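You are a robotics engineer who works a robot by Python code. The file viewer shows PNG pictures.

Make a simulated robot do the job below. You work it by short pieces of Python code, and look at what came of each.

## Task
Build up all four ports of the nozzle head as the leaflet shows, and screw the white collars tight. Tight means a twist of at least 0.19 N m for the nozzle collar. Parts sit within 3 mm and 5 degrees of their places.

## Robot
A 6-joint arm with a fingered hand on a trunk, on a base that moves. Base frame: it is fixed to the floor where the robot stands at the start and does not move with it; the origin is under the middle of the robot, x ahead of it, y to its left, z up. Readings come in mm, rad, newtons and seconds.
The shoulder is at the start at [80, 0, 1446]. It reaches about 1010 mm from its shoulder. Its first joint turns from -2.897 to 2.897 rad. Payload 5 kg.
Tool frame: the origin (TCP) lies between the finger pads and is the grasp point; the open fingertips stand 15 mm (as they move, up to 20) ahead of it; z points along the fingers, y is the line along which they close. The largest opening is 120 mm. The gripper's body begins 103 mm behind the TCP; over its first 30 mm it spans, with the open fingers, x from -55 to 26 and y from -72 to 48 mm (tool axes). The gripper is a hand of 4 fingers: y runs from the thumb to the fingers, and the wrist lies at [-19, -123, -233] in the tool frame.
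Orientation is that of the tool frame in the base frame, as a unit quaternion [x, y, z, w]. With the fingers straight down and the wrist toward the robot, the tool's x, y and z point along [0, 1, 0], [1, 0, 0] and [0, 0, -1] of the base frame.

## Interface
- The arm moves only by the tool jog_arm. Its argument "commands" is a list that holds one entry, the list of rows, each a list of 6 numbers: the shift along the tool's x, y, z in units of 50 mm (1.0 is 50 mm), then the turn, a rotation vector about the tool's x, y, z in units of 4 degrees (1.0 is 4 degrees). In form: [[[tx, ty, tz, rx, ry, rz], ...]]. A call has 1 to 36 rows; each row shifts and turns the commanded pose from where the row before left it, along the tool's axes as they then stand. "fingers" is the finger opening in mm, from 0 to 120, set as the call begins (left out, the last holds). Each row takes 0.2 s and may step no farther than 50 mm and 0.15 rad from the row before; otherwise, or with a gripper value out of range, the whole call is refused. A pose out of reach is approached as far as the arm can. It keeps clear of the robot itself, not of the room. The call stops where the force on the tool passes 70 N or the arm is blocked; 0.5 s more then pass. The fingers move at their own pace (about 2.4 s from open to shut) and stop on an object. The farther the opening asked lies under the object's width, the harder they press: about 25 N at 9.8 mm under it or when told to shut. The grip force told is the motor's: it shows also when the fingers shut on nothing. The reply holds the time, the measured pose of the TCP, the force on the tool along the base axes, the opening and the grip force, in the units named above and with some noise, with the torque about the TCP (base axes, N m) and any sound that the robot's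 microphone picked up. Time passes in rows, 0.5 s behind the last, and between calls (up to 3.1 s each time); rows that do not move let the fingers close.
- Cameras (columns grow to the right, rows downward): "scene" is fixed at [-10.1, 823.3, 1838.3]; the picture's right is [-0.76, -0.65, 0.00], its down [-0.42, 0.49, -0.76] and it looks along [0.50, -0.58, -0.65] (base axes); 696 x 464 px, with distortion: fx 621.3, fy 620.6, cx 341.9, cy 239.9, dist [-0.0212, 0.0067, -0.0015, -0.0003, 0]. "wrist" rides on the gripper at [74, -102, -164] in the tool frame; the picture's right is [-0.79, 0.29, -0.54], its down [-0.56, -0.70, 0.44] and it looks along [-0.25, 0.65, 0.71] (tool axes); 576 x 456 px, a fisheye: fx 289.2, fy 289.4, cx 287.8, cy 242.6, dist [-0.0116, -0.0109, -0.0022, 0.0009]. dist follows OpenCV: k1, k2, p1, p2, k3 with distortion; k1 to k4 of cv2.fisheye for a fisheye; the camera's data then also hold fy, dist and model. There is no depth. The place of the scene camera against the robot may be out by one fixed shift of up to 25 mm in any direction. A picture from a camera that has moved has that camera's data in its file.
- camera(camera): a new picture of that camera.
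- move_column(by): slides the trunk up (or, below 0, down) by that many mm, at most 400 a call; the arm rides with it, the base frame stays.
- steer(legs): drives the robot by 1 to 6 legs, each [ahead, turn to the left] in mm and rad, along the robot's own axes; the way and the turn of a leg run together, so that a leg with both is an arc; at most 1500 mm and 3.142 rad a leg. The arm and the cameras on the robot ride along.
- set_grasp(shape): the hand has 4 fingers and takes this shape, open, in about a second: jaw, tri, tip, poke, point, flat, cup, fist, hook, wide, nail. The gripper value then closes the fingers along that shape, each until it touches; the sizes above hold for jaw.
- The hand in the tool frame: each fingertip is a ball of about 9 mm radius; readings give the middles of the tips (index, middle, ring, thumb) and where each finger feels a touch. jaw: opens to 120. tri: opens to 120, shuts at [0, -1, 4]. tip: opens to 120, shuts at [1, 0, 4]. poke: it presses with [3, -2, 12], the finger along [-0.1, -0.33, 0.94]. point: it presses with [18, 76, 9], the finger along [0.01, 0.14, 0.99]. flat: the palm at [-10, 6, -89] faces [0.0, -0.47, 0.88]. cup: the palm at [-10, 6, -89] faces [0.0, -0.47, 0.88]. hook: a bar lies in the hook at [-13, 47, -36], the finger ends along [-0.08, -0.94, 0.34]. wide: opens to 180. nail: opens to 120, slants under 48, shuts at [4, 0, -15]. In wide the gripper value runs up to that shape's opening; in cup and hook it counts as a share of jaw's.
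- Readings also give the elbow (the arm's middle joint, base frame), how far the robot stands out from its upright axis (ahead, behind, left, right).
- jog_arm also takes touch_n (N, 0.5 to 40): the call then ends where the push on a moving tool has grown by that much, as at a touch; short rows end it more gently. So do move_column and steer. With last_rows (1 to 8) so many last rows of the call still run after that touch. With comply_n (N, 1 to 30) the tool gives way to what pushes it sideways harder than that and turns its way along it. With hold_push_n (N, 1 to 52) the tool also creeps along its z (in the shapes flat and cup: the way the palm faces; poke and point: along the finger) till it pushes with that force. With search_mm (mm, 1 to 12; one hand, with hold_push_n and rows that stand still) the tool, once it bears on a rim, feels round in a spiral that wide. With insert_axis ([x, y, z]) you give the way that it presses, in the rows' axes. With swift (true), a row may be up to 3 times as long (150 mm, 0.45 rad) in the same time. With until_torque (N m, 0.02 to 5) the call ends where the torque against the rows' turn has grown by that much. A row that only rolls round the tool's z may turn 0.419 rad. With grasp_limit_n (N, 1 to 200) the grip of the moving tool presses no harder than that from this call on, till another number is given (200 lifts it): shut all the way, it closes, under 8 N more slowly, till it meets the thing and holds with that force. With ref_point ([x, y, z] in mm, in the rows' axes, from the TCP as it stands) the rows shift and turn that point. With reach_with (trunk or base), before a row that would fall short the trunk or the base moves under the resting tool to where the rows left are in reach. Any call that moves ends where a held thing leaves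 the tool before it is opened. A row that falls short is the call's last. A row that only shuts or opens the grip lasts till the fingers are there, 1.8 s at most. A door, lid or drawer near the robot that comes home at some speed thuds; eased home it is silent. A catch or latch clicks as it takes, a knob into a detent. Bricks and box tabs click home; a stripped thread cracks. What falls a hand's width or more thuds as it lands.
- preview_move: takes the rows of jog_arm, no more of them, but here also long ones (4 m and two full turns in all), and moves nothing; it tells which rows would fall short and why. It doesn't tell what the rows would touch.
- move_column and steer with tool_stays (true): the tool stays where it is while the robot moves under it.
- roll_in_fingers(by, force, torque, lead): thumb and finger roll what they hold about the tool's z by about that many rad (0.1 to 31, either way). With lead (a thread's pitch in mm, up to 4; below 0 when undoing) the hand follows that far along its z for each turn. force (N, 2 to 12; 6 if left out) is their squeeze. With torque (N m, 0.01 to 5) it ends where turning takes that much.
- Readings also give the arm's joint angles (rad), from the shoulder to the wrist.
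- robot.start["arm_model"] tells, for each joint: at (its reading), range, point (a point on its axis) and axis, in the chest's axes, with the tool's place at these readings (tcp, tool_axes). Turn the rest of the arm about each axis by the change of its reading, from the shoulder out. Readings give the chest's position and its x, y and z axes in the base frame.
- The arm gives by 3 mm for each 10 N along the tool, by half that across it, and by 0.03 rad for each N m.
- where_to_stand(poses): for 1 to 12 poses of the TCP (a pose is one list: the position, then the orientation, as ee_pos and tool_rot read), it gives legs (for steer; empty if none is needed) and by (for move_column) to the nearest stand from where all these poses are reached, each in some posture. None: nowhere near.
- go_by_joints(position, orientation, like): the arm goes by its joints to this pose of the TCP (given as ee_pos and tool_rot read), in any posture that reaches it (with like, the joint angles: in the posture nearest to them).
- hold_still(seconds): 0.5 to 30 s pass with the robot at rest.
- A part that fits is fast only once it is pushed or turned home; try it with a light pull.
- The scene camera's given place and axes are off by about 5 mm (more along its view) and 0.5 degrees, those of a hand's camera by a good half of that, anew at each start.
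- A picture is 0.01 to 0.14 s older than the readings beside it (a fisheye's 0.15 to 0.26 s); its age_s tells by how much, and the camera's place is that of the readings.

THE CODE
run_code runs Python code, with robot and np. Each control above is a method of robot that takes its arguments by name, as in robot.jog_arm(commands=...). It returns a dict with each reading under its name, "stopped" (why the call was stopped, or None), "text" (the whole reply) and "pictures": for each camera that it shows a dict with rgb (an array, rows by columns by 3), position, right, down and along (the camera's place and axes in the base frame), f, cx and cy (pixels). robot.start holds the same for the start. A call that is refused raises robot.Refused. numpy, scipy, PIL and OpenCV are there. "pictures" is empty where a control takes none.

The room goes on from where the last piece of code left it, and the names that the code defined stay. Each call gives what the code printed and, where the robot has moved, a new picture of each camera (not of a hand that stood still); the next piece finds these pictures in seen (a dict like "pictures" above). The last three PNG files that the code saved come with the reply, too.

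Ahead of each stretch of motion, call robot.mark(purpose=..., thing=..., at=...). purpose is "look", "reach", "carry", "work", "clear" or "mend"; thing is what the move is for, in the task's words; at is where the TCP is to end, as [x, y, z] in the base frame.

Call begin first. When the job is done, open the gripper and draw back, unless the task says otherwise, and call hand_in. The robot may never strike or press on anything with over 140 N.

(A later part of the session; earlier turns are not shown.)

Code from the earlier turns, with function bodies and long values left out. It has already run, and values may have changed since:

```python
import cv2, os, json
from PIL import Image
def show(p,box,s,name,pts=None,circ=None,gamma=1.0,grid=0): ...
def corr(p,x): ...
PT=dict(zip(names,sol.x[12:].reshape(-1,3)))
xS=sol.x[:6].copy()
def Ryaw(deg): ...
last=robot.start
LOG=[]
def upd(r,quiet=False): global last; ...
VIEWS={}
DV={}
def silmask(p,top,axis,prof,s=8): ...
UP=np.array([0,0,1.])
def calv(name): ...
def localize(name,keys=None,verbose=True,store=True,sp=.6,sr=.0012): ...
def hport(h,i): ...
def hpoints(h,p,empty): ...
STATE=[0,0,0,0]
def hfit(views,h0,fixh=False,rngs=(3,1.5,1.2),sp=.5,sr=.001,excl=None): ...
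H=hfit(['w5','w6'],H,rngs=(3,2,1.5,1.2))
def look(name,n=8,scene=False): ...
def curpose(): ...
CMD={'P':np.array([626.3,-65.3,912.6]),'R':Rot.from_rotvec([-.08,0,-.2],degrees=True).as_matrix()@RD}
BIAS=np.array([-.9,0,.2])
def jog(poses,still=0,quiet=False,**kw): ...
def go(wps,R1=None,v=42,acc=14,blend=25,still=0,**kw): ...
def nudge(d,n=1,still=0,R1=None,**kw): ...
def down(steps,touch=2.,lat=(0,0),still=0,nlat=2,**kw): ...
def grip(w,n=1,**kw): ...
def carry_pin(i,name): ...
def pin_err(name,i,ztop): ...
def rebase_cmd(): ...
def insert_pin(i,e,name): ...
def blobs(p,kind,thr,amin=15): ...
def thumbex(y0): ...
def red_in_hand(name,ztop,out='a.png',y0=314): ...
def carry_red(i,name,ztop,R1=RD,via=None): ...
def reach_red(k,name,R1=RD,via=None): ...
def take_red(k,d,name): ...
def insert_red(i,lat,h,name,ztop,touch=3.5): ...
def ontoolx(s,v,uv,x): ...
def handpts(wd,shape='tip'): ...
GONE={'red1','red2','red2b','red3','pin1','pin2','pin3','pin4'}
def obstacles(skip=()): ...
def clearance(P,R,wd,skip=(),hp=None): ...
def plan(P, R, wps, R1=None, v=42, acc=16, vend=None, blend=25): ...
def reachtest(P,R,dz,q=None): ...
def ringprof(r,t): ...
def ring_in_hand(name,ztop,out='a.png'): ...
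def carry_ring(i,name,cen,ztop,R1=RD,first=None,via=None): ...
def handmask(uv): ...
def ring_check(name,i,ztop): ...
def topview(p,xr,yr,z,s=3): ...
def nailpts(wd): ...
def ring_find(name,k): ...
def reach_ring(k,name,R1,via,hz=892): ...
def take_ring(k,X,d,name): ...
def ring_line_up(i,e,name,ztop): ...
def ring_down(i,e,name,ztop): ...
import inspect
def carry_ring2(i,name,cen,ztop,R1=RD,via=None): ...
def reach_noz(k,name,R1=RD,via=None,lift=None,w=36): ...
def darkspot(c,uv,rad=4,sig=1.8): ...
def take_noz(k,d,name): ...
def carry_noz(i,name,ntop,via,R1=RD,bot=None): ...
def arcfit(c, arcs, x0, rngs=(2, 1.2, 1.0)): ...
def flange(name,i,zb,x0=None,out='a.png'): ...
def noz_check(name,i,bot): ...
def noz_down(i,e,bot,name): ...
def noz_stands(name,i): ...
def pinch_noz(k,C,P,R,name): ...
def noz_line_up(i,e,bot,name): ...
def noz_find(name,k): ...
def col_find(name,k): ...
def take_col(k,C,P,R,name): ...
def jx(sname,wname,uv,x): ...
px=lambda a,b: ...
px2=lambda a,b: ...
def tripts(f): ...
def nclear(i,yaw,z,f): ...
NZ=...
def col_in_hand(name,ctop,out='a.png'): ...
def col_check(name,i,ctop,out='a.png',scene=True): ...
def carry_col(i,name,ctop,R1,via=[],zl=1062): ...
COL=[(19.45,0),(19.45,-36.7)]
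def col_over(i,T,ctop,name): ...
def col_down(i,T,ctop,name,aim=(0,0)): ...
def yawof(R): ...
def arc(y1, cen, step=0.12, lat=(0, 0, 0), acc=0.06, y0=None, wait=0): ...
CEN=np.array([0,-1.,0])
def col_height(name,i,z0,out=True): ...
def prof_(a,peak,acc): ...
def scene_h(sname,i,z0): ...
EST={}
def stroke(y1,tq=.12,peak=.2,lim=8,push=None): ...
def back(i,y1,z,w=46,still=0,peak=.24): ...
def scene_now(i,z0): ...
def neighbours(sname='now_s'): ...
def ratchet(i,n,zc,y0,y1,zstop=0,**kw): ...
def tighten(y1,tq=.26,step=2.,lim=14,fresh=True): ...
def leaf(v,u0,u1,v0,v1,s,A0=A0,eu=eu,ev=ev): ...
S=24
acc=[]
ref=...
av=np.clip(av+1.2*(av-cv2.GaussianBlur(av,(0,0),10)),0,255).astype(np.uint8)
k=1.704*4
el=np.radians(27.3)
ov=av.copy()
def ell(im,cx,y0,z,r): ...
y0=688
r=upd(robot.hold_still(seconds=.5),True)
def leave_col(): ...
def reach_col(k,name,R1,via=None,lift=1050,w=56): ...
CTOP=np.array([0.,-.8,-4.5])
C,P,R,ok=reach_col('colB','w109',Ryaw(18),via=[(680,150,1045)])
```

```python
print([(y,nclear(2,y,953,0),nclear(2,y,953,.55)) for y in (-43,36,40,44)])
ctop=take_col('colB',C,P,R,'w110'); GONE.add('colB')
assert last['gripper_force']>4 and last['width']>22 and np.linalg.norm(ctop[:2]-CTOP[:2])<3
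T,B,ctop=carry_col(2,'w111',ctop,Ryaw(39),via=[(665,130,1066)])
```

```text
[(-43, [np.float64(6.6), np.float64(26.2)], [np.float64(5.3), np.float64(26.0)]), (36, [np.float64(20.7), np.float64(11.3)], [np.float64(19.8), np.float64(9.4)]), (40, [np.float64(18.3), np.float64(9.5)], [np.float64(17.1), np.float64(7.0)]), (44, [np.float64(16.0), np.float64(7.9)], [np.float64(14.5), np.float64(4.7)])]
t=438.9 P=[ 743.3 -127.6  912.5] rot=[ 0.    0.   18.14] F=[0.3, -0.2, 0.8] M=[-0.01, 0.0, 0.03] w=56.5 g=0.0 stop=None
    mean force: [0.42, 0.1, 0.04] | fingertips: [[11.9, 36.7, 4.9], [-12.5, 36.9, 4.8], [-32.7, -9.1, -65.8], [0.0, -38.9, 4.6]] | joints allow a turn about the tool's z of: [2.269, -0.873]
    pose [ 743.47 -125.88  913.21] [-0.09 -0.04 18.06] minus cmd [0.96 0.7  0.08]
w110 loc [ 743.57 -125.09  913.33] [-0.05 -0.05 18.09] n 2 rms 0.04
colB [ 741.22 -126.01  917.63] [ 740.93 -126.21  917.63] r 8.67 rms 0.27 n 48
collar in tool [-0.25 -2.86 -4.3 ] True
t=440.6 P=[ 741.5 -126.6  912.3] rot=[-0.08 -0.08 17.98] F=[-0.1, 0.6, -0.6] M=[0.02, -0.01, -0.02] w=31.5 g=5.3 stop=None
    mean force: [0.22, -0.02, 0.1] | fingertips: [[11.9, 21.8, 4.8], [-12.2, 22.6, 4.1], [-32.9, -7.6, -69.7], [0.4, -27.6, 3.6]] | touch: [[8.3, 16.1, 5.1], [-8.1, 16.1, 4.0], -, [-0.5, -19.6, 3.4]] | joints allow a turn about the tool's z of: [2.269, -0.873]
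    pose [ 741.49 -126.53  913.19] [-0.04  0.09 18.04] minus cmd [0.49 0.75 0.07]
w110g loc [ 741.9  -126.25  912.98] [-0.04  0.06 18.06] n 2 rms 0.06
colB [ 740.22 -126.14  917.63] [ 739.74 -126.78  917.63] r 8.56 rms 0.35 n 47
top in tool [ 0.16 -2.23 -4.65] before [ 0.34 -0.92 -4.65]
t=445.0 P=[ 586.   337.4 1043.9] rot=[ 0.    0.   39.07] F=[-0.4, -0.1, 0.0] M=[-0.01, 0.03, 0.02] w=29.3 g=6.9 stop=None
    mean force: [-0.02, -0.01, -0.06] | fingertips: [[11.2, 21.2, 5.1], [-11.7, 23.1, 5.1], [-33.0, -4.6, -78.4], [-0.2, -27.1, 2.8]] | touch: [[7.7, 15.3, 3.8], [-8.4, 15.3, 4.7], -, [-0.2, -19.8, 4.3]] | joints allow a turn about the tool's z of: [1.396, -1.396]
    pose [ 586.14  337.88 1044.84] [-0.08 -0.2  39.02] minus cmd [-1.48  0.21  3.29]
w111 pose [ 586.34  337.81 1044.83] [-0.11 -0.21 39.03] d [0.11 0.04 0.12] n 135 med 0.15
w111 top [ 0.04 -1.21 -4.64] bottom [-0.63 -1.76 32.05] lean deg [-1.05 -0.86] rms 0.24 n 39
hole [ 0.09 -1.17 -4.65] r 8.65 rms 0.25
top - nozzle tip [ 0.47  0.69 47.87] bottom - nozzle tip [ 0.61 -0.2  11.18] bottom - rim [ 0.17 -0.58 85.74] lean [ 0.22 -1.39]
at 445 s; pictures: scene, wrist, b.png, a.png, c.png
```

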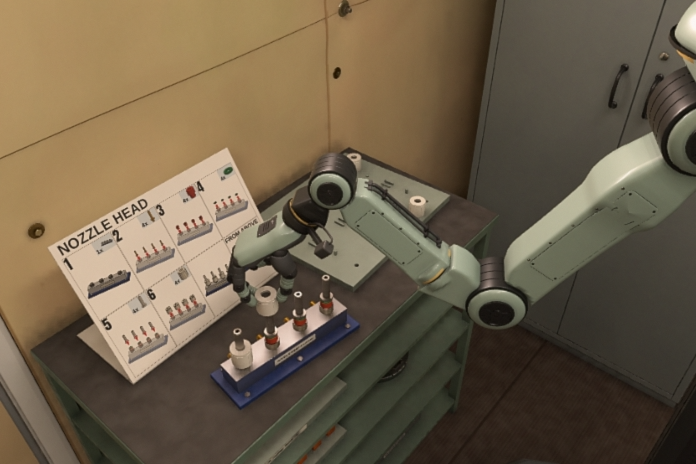

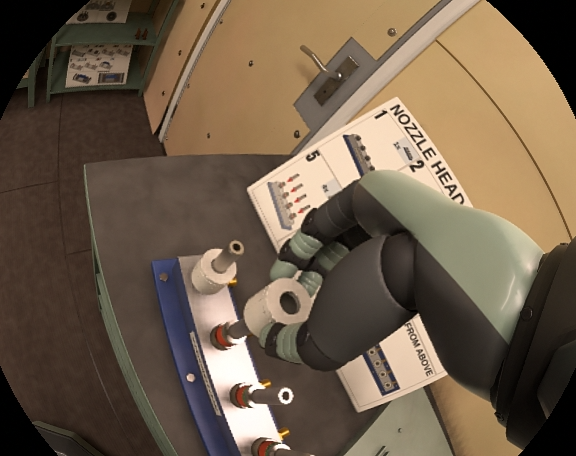

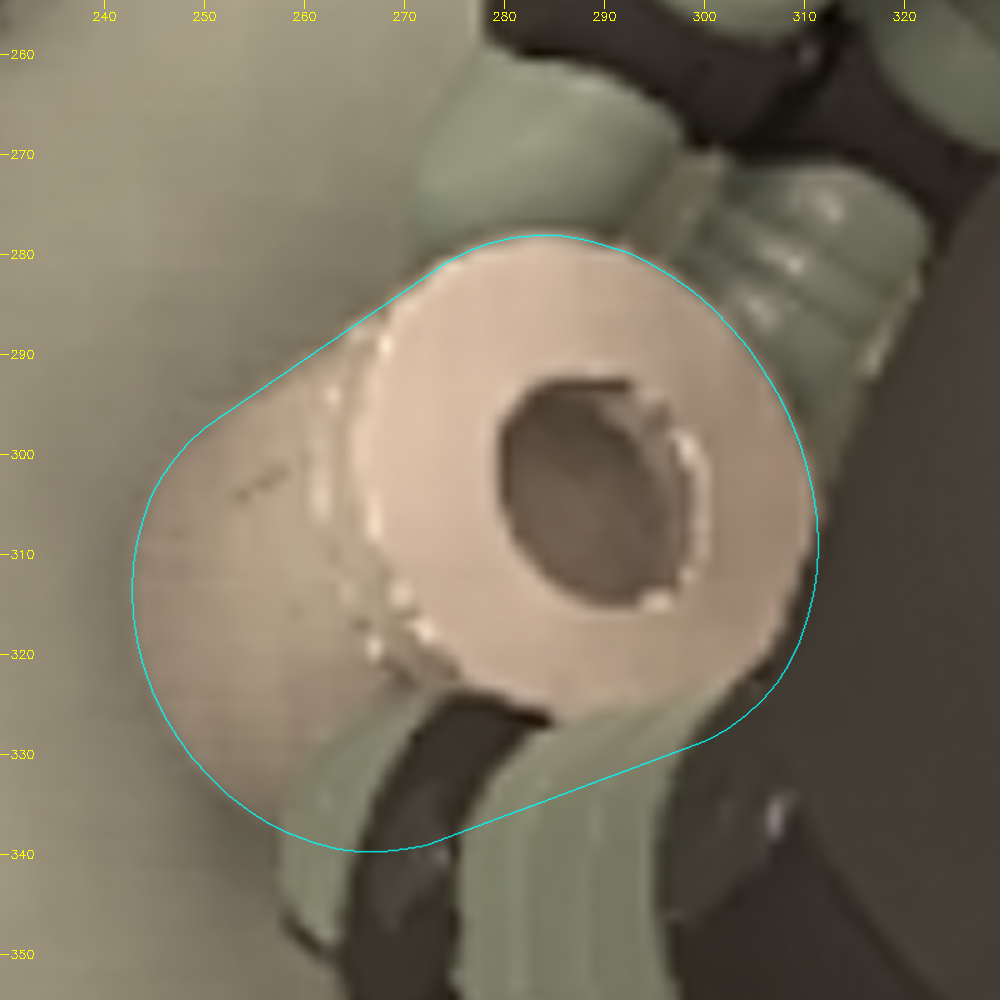

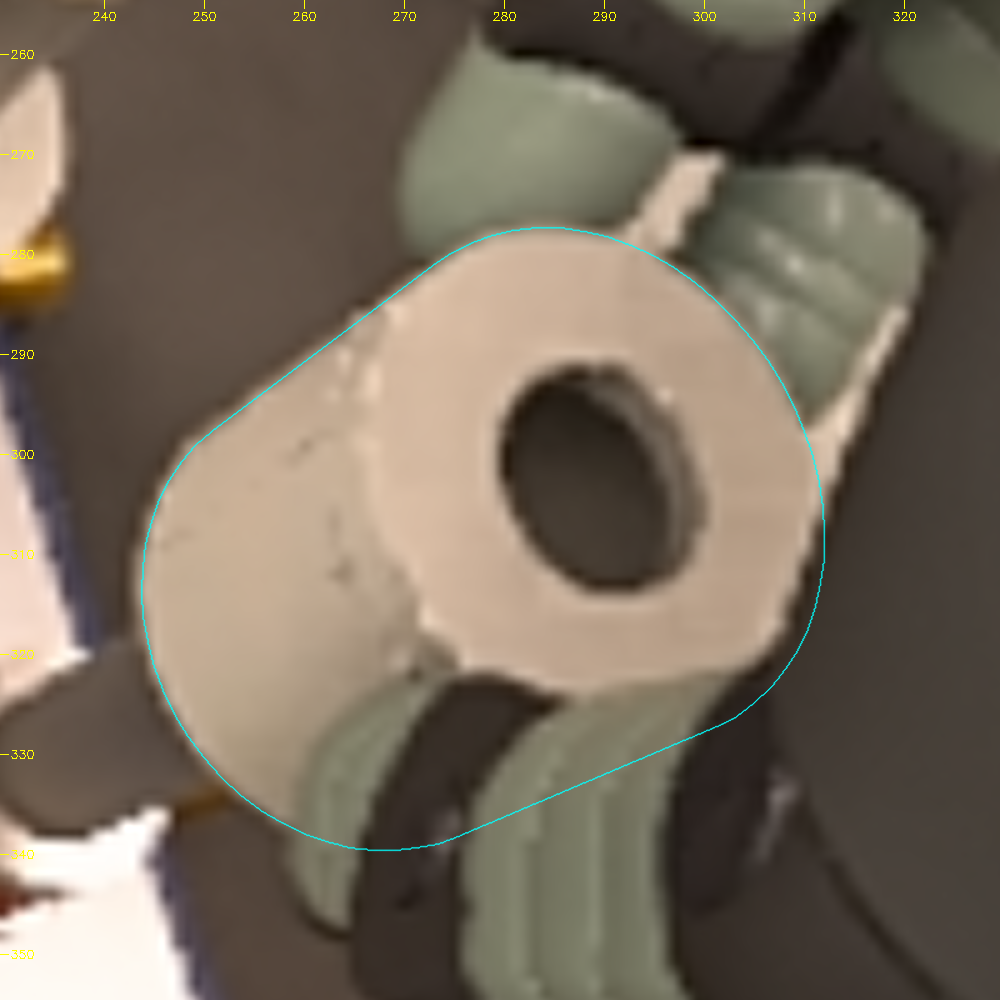

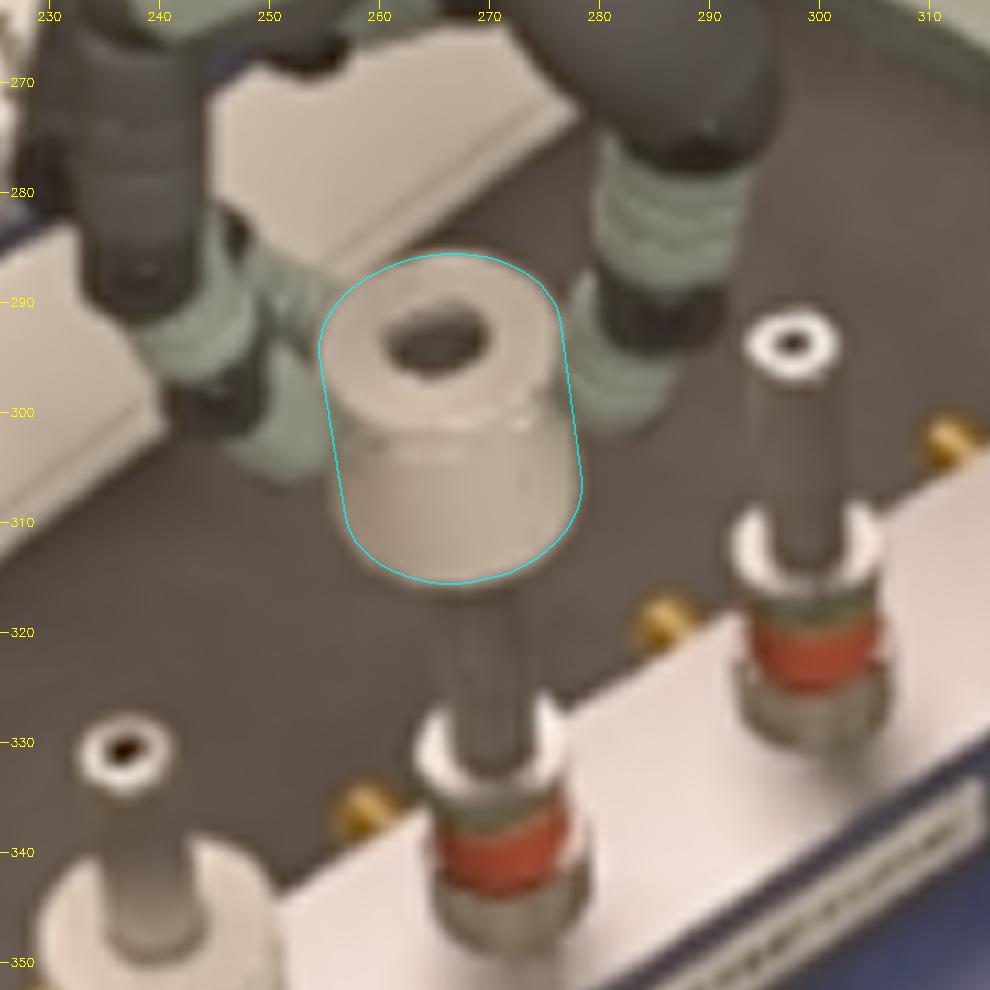

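```python
def col_over(i,T,ctop,name):
    e=T-NZ[i]; h=e[2]-12.5
    rebase_cmd(); P=CMD['P']+BIAS; d=np.r_[-e[:2]*.8-[.3,.5],-h]
    go([P+[d[0],d[1],-6],P+d],None,v=10,acc=6,blend=3,still=3)
    return col_check(name,i,ctop)
def col_down(i,T,ctop,name,aim=(0,0),late=(0,0)):
    e=T-NZ[i]; rebase_cmd(); P=CMD['P'].copy(); poses=[]; h=e[2]-7.2
    steps=[.6+h*.3,1+h*.35,1.2+h*.35,1.5,1.5,2,2.5,3,3,3,2,1.5,1.5,2,3,3,3,3,2]+[1.5]*8
    for k,s_ in enumerate(steps):
        P=P+[0,0,-s_]
        if k==0: P[:2]+=(np.array(aim)-e[:2])*.95
        if k in (14,15,16): P[:2]+=np.array(late)/3
        poses.append((P.copy(),CMD['R']))
    jog(poses,touch_n=3)
    return col_check(name,i,ctop)
T,B,ctop=col_over(2,T,ctop,'w112')
if np.linalg.norm((T-NZ[2])[:2])<2.5 and 6<(T-NZ[2])[2]<15: T,B,ctop=col_down(2,T,ctop,'w113',aim=(.2,.2),late=(.3,.3))
```

```text
t=446.7 P=[ 587.4  335.2 1007.2] rot=[ 0.    0.   39.07] F=[0.0, 0.0, -0.3] M=[0.0, 0.0, 0.01] w=29.3 g=7.1 stop=None
    mean force: [-0.01, -0.01, -0.53] | fingertips: [[11.2, 21.2, 5.1], [-11.7, 23.1, 5.1], [-33.0, -4.6, -78.4], [-0.2, -27.1, 2.8]] | touch: [[8.3, 15.6, 4.9], [-7.7, 16.4, 4.6], -, [0.1, -20.3, 4.0]] | joints allow a turn about the tool's z of: [1.571, -1.571]
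    pose [ 586.98  335.19 1007.48] [-0.02 -0.08 39.08] minus cmd [ 1.06 -1.64 -1.9 ]
w112 pose [ 587.55  335.21 1007.18] [-0.04 -0.1  39.09] d [0.15 0.03 0.59] n 126 med 0.16
w112 top [ 0.02 -1.14 -4.62] bottom [-0.63 -1.87 32.06] lean deg [-1.01 -1.14] rms 0.27 n 36
hole [ 0.06 -1.1  -4.64] r 8.67 rms 0.28
top - nozzle tip [ 1.75 -1.89 10.2 ] bottom - nozzle tip [  1.67  -2.85 -26.49] bottom - rim [ 1.23 -3.23 48.08] lean [-0.14 -1.51]
at 447 s; pictures: scene, wrist, a.png, c.png
```

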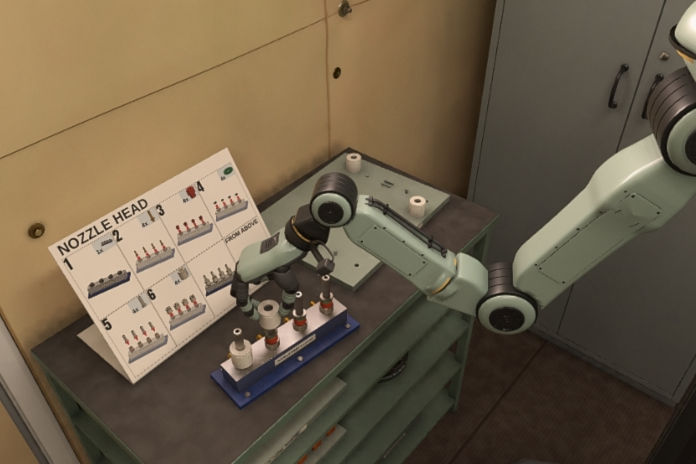

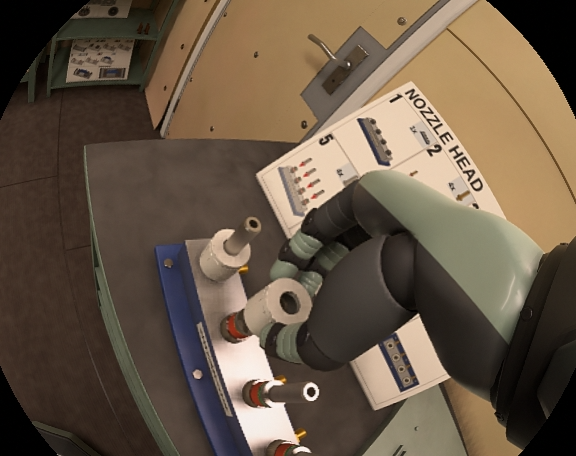

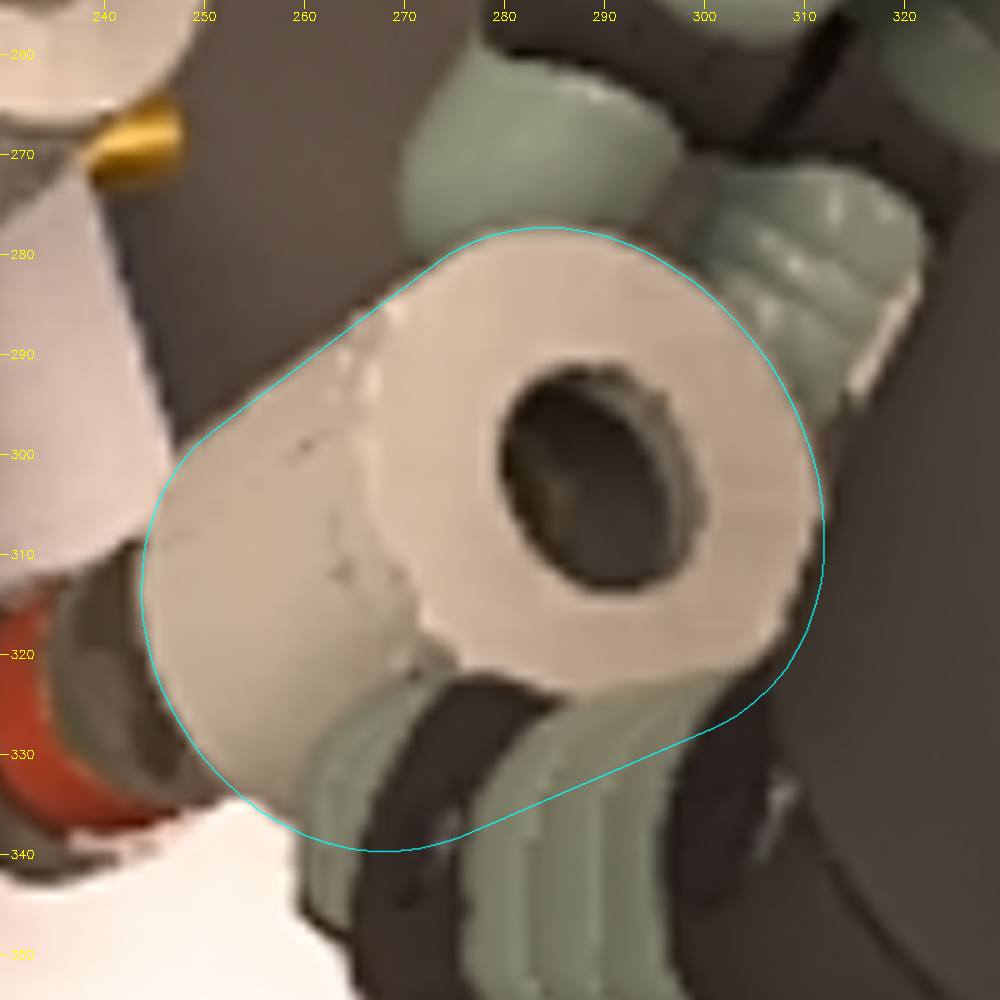

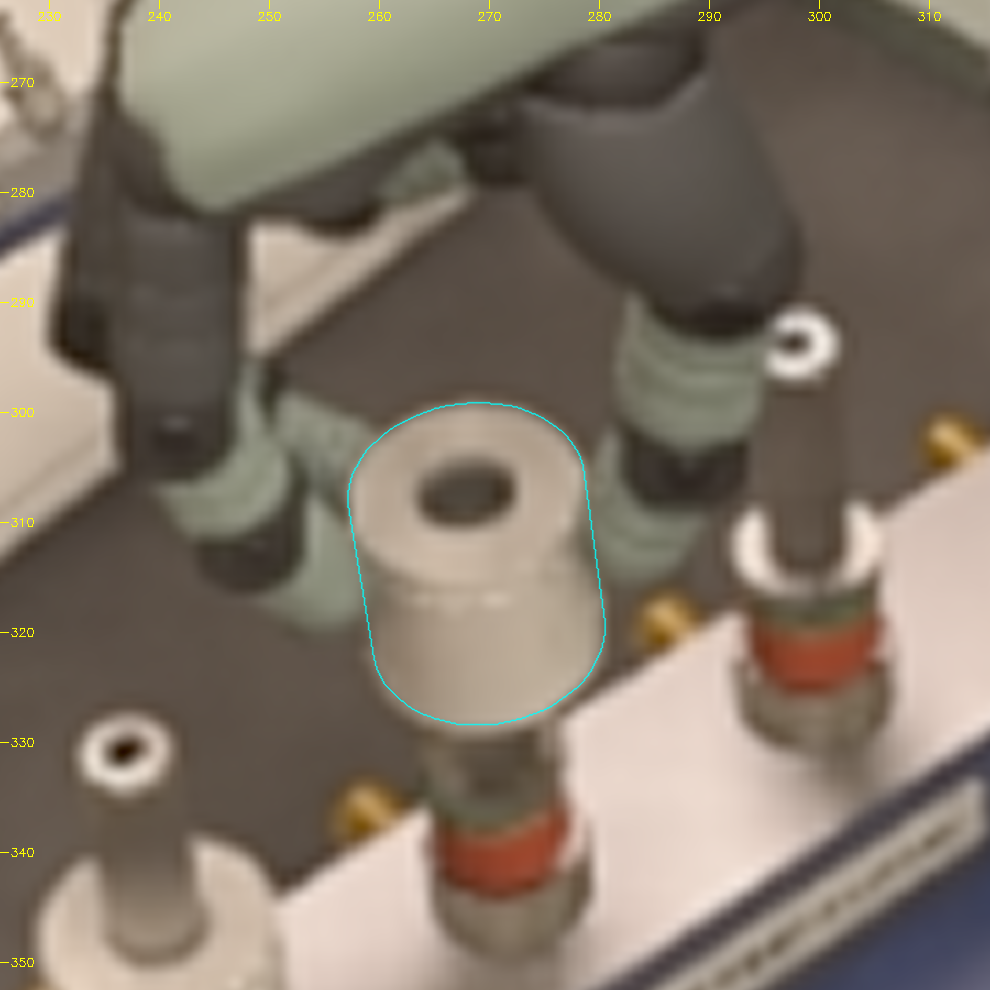

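```python
T,B,ctop=col_down(2,T,ctop,'w113',aim=(.2,.2),late=(.2,.4))
```

```text
t=452.0 P=[585.7 337.2 959. ] rot=[ 0.    0.   39.07] F=[3.4, -0.2, -1.6] M=[0.0, -0.04, -0.05] w=28.6 g=6.4 stop=stopped in row 24: the force on the tool changed by as much as was asked; the commanded pose now lies on the row's line, as far along as the tool got
    fingertips: [[11.2, 21.2, 5.1], [-11.7, 23.1, 5.1], [-33.0, -4.6, -78.4], [0.6, -27.3, 3.8]] | touch: [[7.7, 15.7, 4.8], [-7.8, 17.4, 4.9], -, [-0.7, -18.9, 4.4]] | joints allow a turn about the tool's z of: [1.745, -2.269] | stopped in row 24: the force on the tool changed by as much as was asked; the commanded pose now lies on the row's line, as far along as the tool got
    pose [585.81 337.76 959.98] [-0.22 -0.1  39.13] minus cmd [-0.34  0.18  0.2 ]
w113 pose [585.69 337.86 959.58] [-0.14 -0.09 39.06] d [-0.27  0.1   0.23] n 103 med 0.19
w113 top [-0.75 -1.04 -4.62] bottom [-0.32 -1.64 32.08] lean deg [ 0.68 -0.93] rms 0.26 n 35
hole [-0.72 -1.01 -4.62] r 9.15 rms 0.34
top - nozzle tip [  0.45   0.23 -37.4 ] bottom - nozzle tip [ -0.2    0.13 -74.1 ] bottom - rim [-0.64 -0.25  0.47] lean [-1.02 -0.16]
at 452 s; pictures: scene, wrist, a.png, c.png
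```

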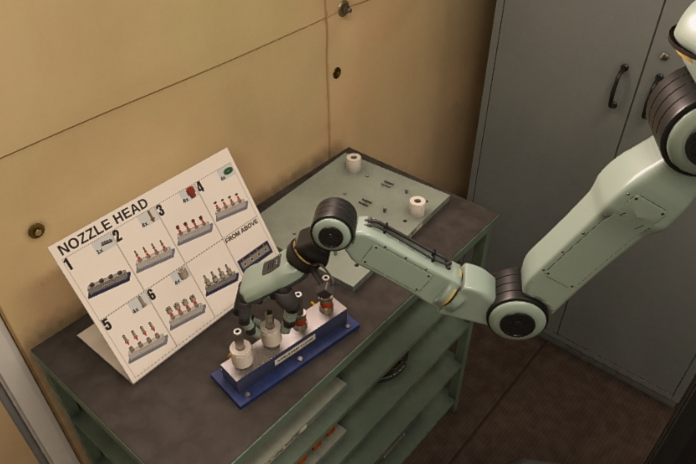

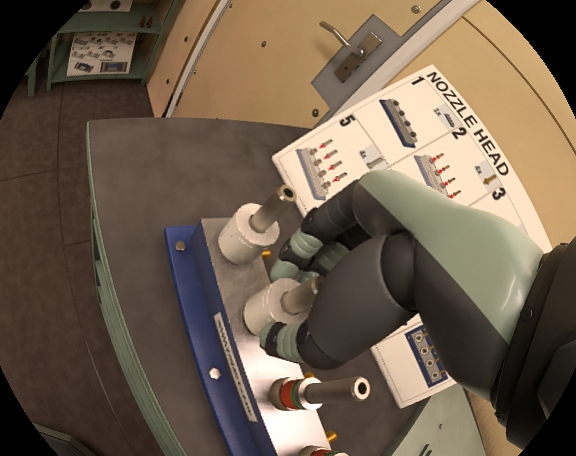

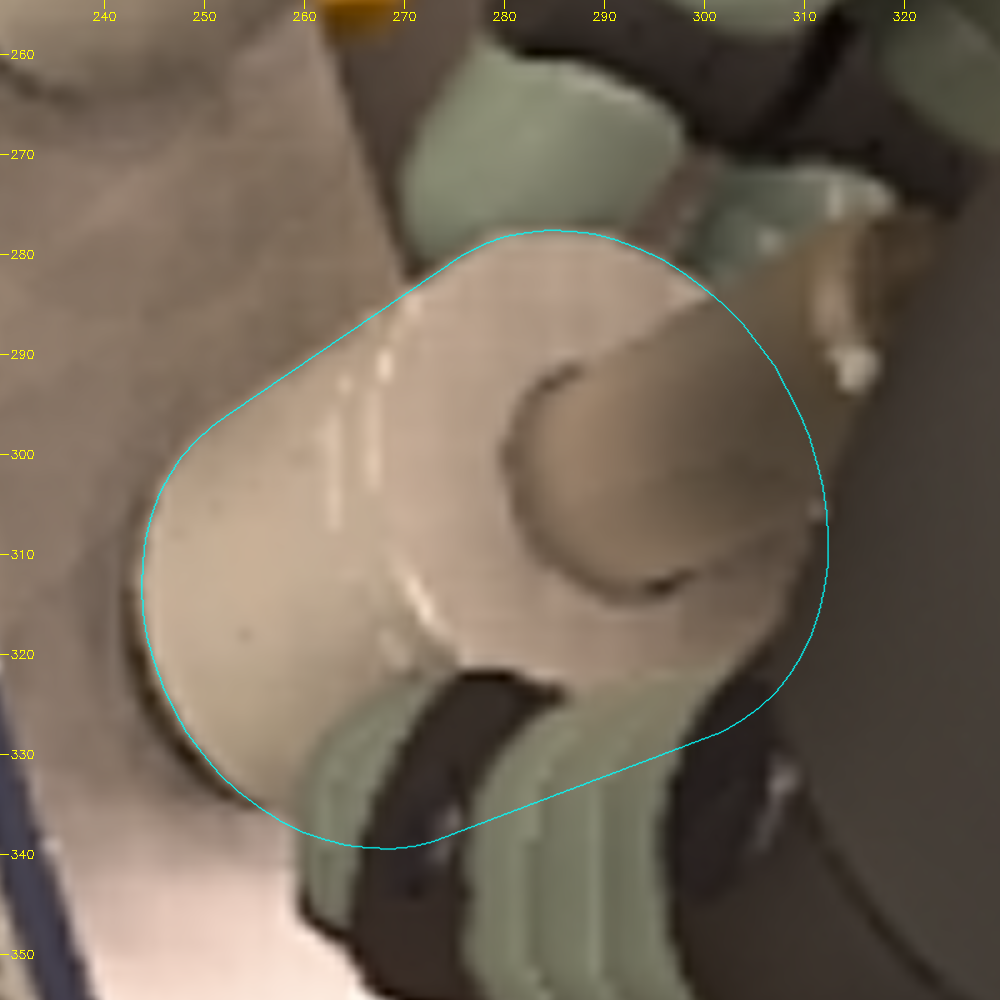

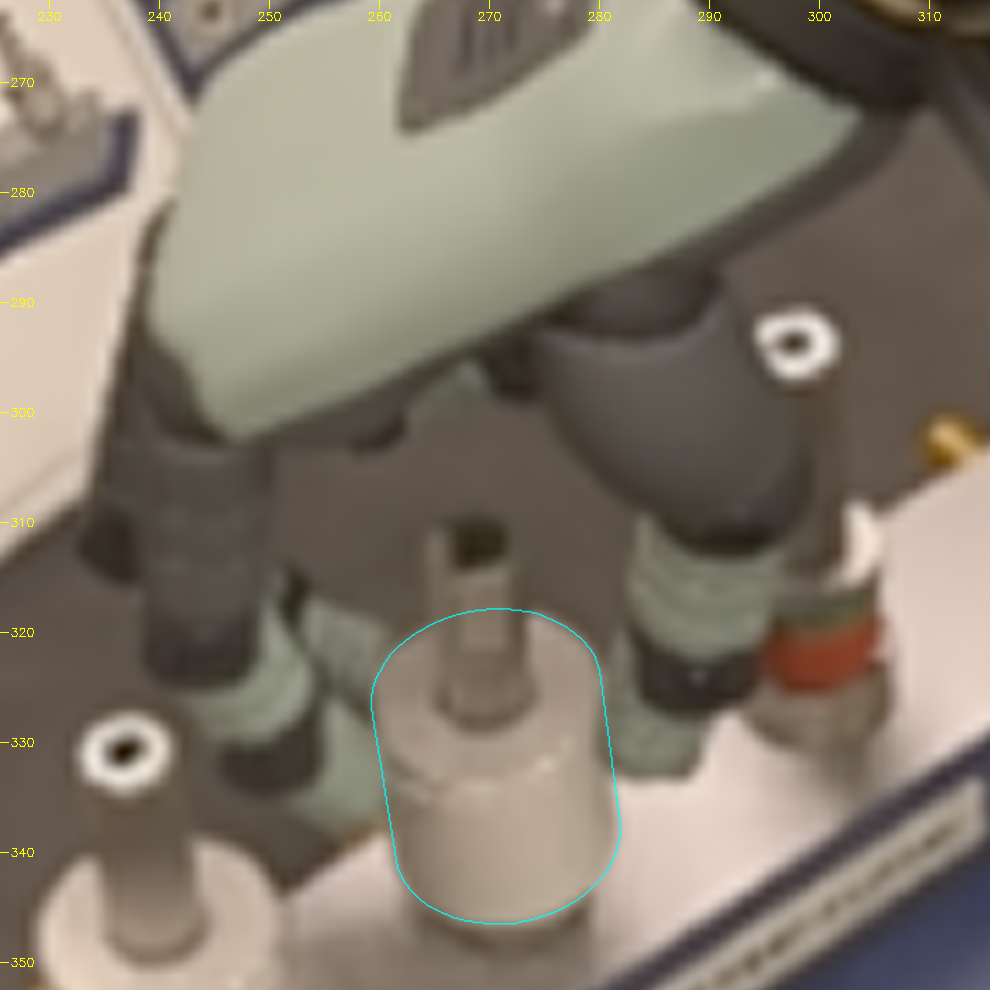

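```python
def start_thread(i,y0,y1):
    robot.mark(purpose='work',thing='white collar',at=[float(v) for v in hport(H,i)+[0,0,26]])
    z0=scene_now(i,963.7); print('collar top at start %.2f'%z0); P0=curpose()[0]
    rebase_cmd(); jog(arc(y1,CEN,step=.12,lat=(0,0,0)),hold_push_n=4,until_torque=.15); P1=curpose()[0]; EST['P']=(P0+P1)/2; EST['P'][2]=P1[2]-.8
    if last['stopped']: return z0,last['stopped']
    back(i,y0,z=958.3); zc=scene_now(i,963.2); print('collar top %.2f'%zc)
    st=stroke(y1,push=3,peak=.16)
    if st: return zc,st
    EST['P'][2]-=.7; back(i,y0,z=zc-.5-4.5); zc=scene_now(i,zc-.5); print('collar top %.2f'%zc)
    return zc,None
zc,st=start_thread(2,40,-42); neighbours()
```

```text
collar top at start 963.72
t=455.2 P=[585.3 336.6 958.5] rot=[  0.33  -0.17 -41.99] F=[3.3, -1.2, 4.1] M=[-0.04, -0.05, 0.05] w=30.7 g=7.1 stop=None
    fingertips: [[10.8, 23.0, 5.7], [-11.7, 23.1, 5.1], [-33.0, -4.6, -78.4], [0.7, -26.6, 2.8]] | touch: [[8.2, 17.0, 4.8], [-7.7, 16.8, 4.7], -, [0.9, -19.5, 3.2]] | joints allow a turn about the tool's z of: [0.349, -3.665]
    pose [585.84 336.68 958.08] [  0.3   -0.34 -42.06] minus cmd [-0.59 -0.1   0.2 ]
t=458.2 back to 40.3 off axis [-2.6  1.6] z 957.2 tilt [ 0.02 -0.01] F [0.3, 0.2, 0.2] w 45.6  collar top 963.50
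t=461.8 stroke to -42.5 mean P [583.53 337.61 955.76] F [4.6, 1.2, 3.1] M [-0.05, -0.02, 0.07] w 32.9  
t=464.7 back to 40.3 off axis [-0.81 -0.72] z 958.7 tilt [-0.05 -0.02] F [0.0, 0.3, -0.5] w 45.4  collar top 962.80
at 465 s; pictures: scene, wrist, c.png
```

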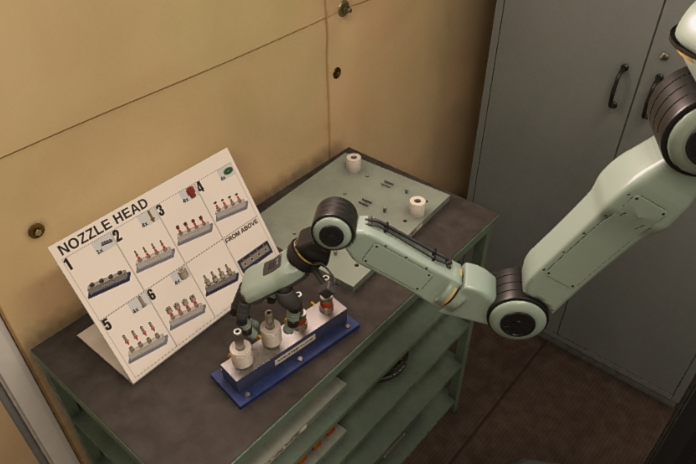

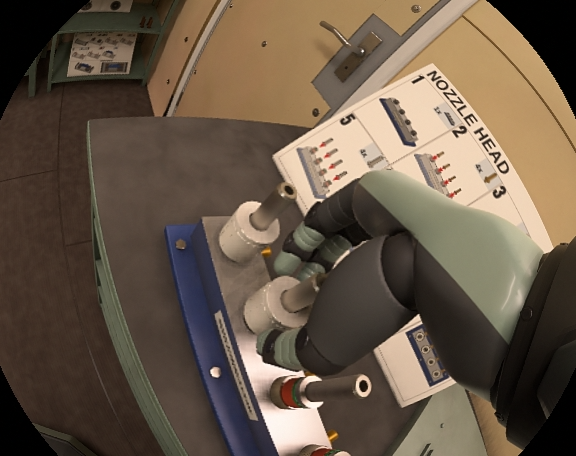

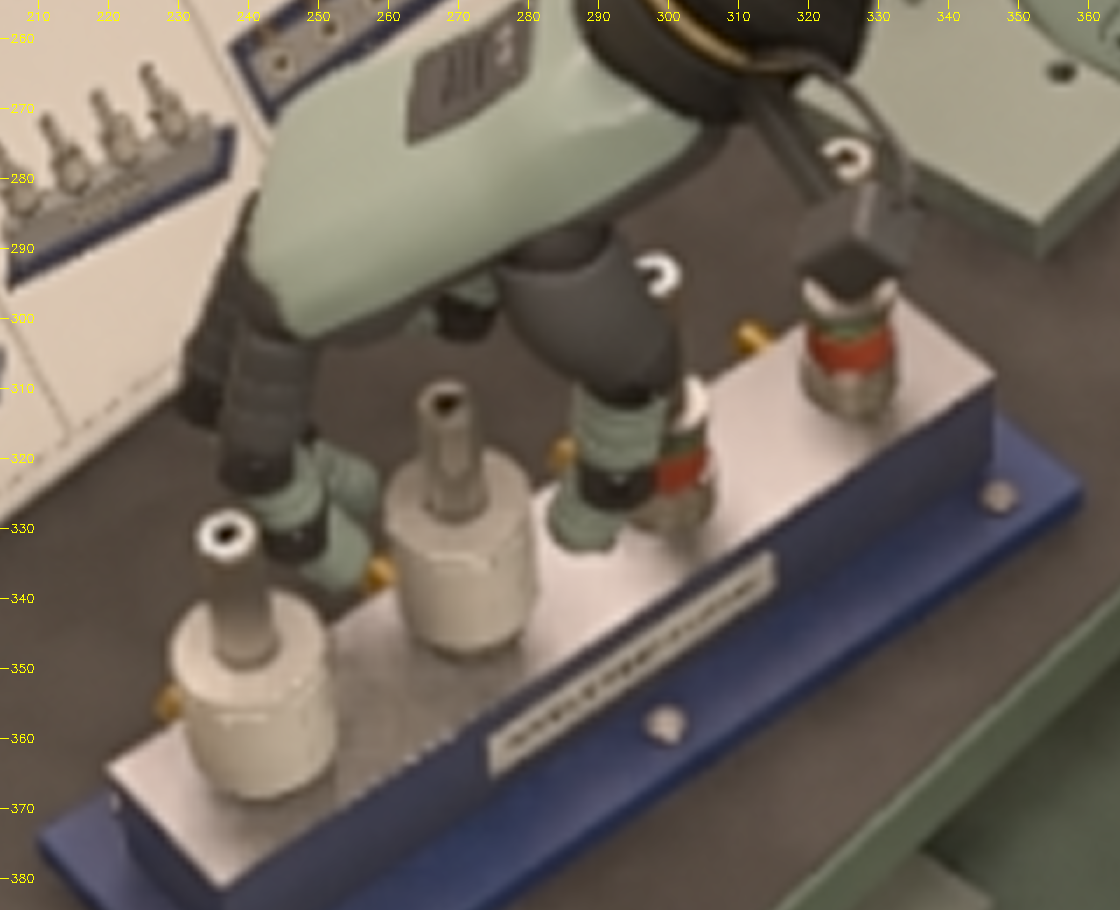

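```python
OFS=np.array([1.2,.2])
zc,st=ratchet(2,13,zc,40,-42,zstop=957.75); neighbours()
```

```text
t=467.5 stroke to -42.2 mean P [585.27 336.69 958.32] F [0.8, -1.4, -0.4] M [-0.03, -0.06, 0.01] w 31.1  
t=470.6 back to 40.0 off axis [0.29 1.11] z 957.4 tilt [0.07 0.06] F [-0.6, -0.8, 0.8] w 45.9  collar top 962.44
t=473.5 stroke to -42.4 mean P [585.79 337.66 957.21] F [2.1, -1.2, 0.1] M [0.01, 0.04, 0.02] w 31.6  
t=476.5 back to 40.6 off axis [1.59 0.49] z 957.7 tilt [-0.17 -0.24] F [0.5, -0.5, -0.3] w 45.0  collar top 961.73
t=479.4 stroke to -42.4 mean P [586.63 336.42 957.54] F [0.8, -1.3, 0.3] M [0.0, -0.02, 0.01] w 29.8  
t=482.2 back to 40.3 off axis [-0.1   0.16] z 956.6 tilt [0.04 0.07] F [-0.2, 0.0, 0.4] w 45.3  collar top 961.40
t=485.2 stroke to -42.4 mean P [585.57 336.34 956.17] F [0.3, -1.0, 1.3] M [0.02, -0.03, 0.04] w 29.4  
t=488.2 back to 40.6 off axis [-0.66  0.27] z 956.7 tilt [-0.24 -0.22] F [-0.1, 0.2, -1.2] w 44.4  collar top 961.10
t=491.0 stroke to -42.6 mean P [585.6  336.96 956.53] F [-1.1, 0.1, -0.6] M [-0.02, 0.01, 0.06] w 28.3  
t=494.3 back to 40.3 off axis [1.25 0.19] z 957.4 tilt [-0.02  0.01] F [-0.4, -0.7, 0.5] w 43.5  collar top 960.78
t=497.1 stroke to -42.1 mean P [587.14 336.68 956.98] F [1.1, -3.0, -0.1] M [-0.01, 0.02, 0.01] w 29.7  
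t=500.2 back to 40.2 off axis [1.96 0.86] z 955.7 tilt [0.01 0.07] F [-0.1, 0.5, 0.1] w 47.0  collar top 960.36
t=503.6 stroke to -42.1 mean P [587.09 336.34 955.66] F [-0.5, -5.0, -0.3] M [-0.03, 0.02, 0.08] w 29.1  
t=507.4 back to 39.9 off axis [1.19 0.71] z 955.8 tilt [ 0.17 -0.21] F [-0.1, 0.7, 0.3] w 45.3  collar top 959.83
t=510.6 stroke to -42.2 mean P [586.53 336.81 955.2 ] F [-0.2, -3.2, -1.1] M [-0.04, -0.01, 0.07] w 30.7  
t=513.6 back to 40.6 off axis [0.18 0.85] z 955.3 tilt [ 0.07 -0.27] F [0.1, 0.5, 0.4] w 45.6  collar top 959.12
t=516.5 stroke to -42.5 mean P [586.21 337.43 954.63] F [1.2, -2.0, 0.2] M [-0.02, 0.0, 0.05] w 29.5  
t=519.5 back to 40.3 off axis [0.3  0.87] z 954.8 tilt [-0.25 -0.12] F [1.1, -0.3, 0.7] w 45.0  collar top 958.61
t=522.7 stroke to -42.4 mean P [586.04 337.19 954.33] F [-0.9, -0.6, 0.0] M [0.01, -0.03, 0.08] w 29.2  
t=525.8 back to 40.4 off axis [0.94 2.18] z 953.6 tilt [ 0.01 -0.45] F [0.0, 0.0, 0.3] w 45.8  collar top 958.21
t=528.9 stroke to -42.6 mean P [586.66 337.62 953.12] F [-1.1, -3.4, 0.0] M [-0.02, 0.0, 0.07] w 30.5  
t=532.1 back to 40.4 off axis [0.26 1.87] z 954.1 tilt [-0.01 -0.32] F [-0.9, 0.6, -0.6] w 45.5  collar top 957.86
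t=535.0 stroke to -17.1 mean P [586.01 338.29 953.63] F [0.1, 0.5, -0.7] M [0.07, 0.03, 0.08] w 29.0 stopped in row 9: the torque grew by the amount asked; the commanded pose is now the measured one
at 535 s; pictures: scene, wrist, c.png
```

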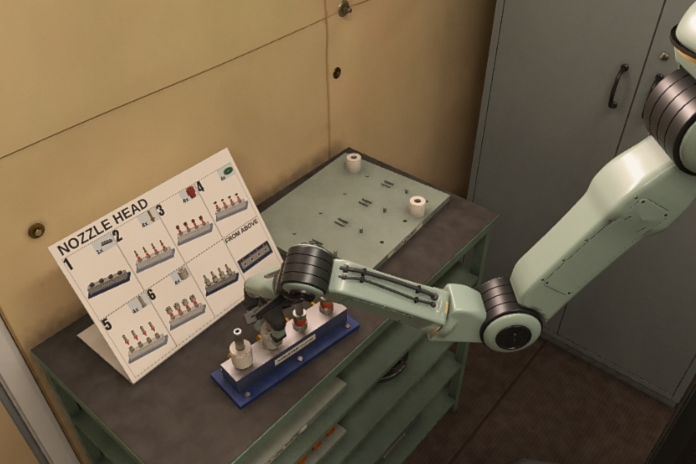

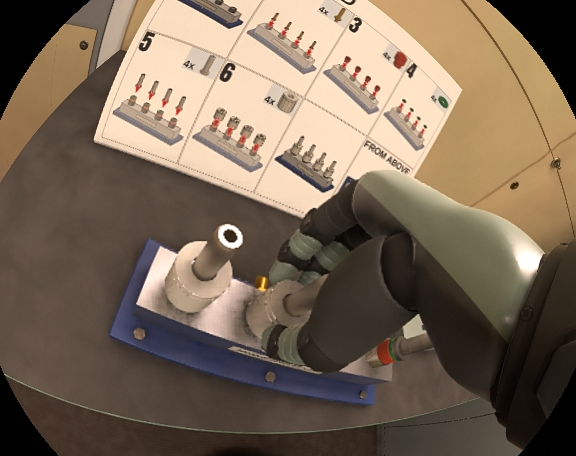

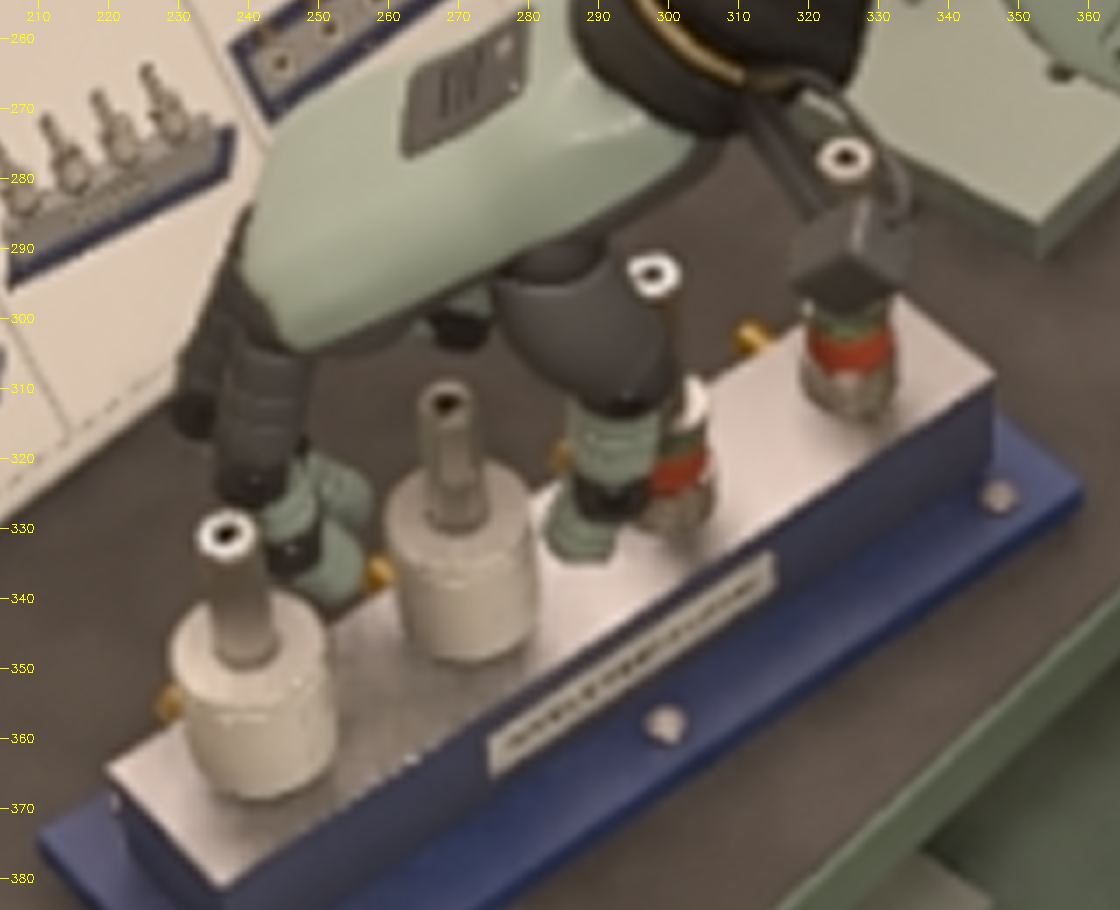

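```python
def tighten(y1,tq=.26,step=1.5,lim=14):
    P,R=curpose(); a=yawof(R)-y1; n=min(33,int(a/step)); rows=[[0.]*6]*2+[[0,0,0,0,0,step/4]]*n
    r=upd(robot.jog_arm(commands=[rows],fingers=0,grasp_limit_n=lim,until_torque=tq)); P1,R1=curpose(); EST['P']=(P+P1)/2
    print('turned %.1f deg'%(yawof(R)-yawof(R1)),[l for l in r['text'].split('\n') if l.split(':')[0] not in ('clock','ee_pos','tool_rot','contact_force','moment','width','gripper_force','shape','fingertips','touch','joint angles','elbow','trunk travel left (down, up)','robot x, y, heading','stands out','chest position','chest axes')]); return r['stopped']
st=tighten(-42,tq=.21)
```

```text
t=540.7 P=[588.7 341.6 952.8] rot=[  0.9    0.08 -33.54] F=[1.7, 1.7, -0.5] M=[0.01, 0.04, 0.27] w=29.7 g=13.5 stop=stopped in row 15: the torque grew by the amount asked; the commanded pose is now the measured one
    fingertips: [[11.6, 18.0, 3.7], [-10.9, 24.0, 4.0], [-33.1, -5.1, -77.7], [-0.2, -25.5, 3.2]] | touch: [[7.2, 15.7, 4.2], [-9.8, 18.0, 4.3], -, [-1.7, -19.8, 3.0]] | joints allow a turn about the tool's z of: [0.524, -3.491] | stopped in row 15: the torque grew by the amount asked; the commanded pose is now the measured one
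turned 16.4 deg ["joints allow a turn about the tool's z of: [0.524, -3.491]", 'stopped in row 15: the torque grew by the amount asked; the commanded pose is now the measured one']
at 541 s; pictures: scene, wrist
```

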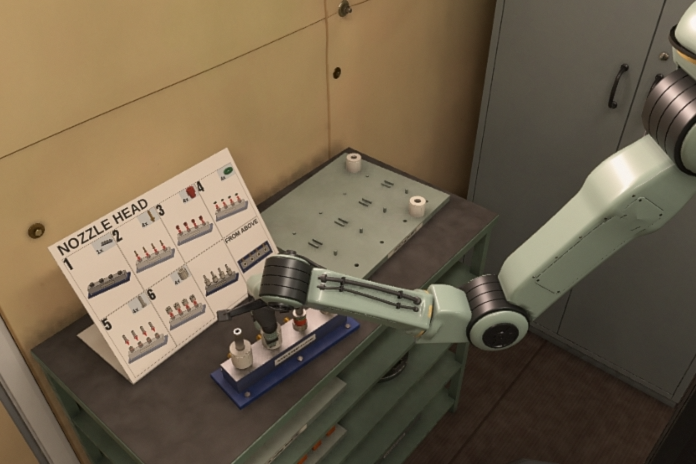

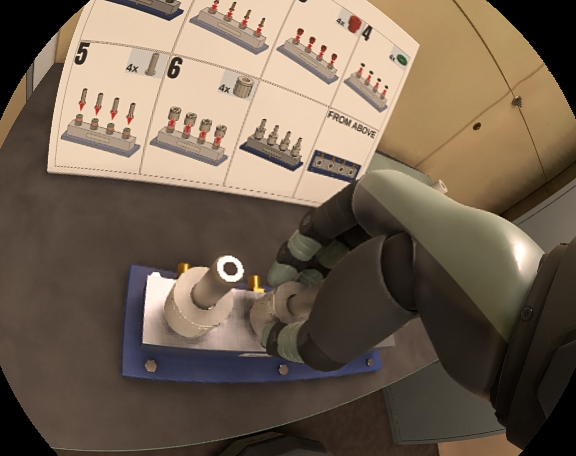

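```python
print(last['text']); print([ (l['clock'],l['robot x, y, heading'],l['chest position'],l['ee_pos']) for l in LOG[-4:]])
look('w114',scene=True); s=corr(VIEWS['w114_s'],xS); s0=corr(VIEWS['w109_s'],xS)
print(hfit.__name__); DV.pop('w114',None); hfit(['w114'],H,fixh=True,sp=1.5,rngs=(5,3,1.5,1.2))
a=show(s0,(205,300,305,415),7,None,grid=10,gamma=.8); b=show(s,(205,300,305,415),7,None,grid=10,gamma=.8); Image.fromarray(np.hstack([a,b])).save('a.png')
d=np.clip(128+2*(s['f32']-s0['f32']),0,255).astype(np.uint8); Image.fromarray(cv2.resize(d,None,fx=2,fy=2)).save('b.png')
```

```text
clock: 540.7
ee_pos: [588.7, 341.6, 952.8]
tool_rot: [0.881, 0.473, 0.005, -0.006]
contact_force: [1.7, 1.7, -0.5]
moment: [0.01, 0.04, 0.27]
width: 29.7
gripper_force: 13.5
shape: tri
fingertips: [[11.6, 18.0, 3.7], [-10.9, 24.0, 4.0], [-33.1, -5.1, -77.7], [-0.2, -25.5, 3.2]]
touch: [[7.2, 15.7, 4.2], [-9.8, 18.0, 4.3], -, [-1.7, -19.8, 3.0]]
joint angles: [-0.777, 0.49, 0.0, 1.484, -0.635, -1.761, 1.173]
elbow: [241.8, 157.9, 1086.2]
joints allow a turn about the tool's z of: [0.524, -3.491]
trunk travel left (down, up): [-708.0, 132.0]
robot x, y, heading: [2.6, -3.1, -0.004]
stands out: [648.0, 296.0, 483.0, 338.0]
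chest position: [0.3, 0.3, 1427.8]
chest axes: [[1.0, -0.0001, -0.0002], [0.0001, 1.0, -0.0001], [0.0002, 0.0001, 1.0]]
stopped in row 15: the torque grew by the amount asked; the commanded pose is now the measured one
[(528.9, [2.6, -3.1, -0.004], [-0.2, 0.6, 1428.9], [587.6, 336.0, 952.8]), (532.1, [2.6, -3.1, -0.004], [-0.1, 0.9, 1429.0], [586.5, 337.5, 952.9]), (535.0, [2.6, -3.1, -0.004], [-0.5, -0.8, 1429.1], [587.1, 337.4, 952.6]), (540.7, [2.6, -3.1, -0.004], [0.3, 0.3, 1427.8], [588.7, 341.6, 952.8])]
hfit
w114 pose [588.64 340.81 954.54] [  1.09  -0.12 -33.95] d [ 1.47 -0.78 -1.34] n 55 med 0.12
at 541 s; pictures: a.png, b.png
```

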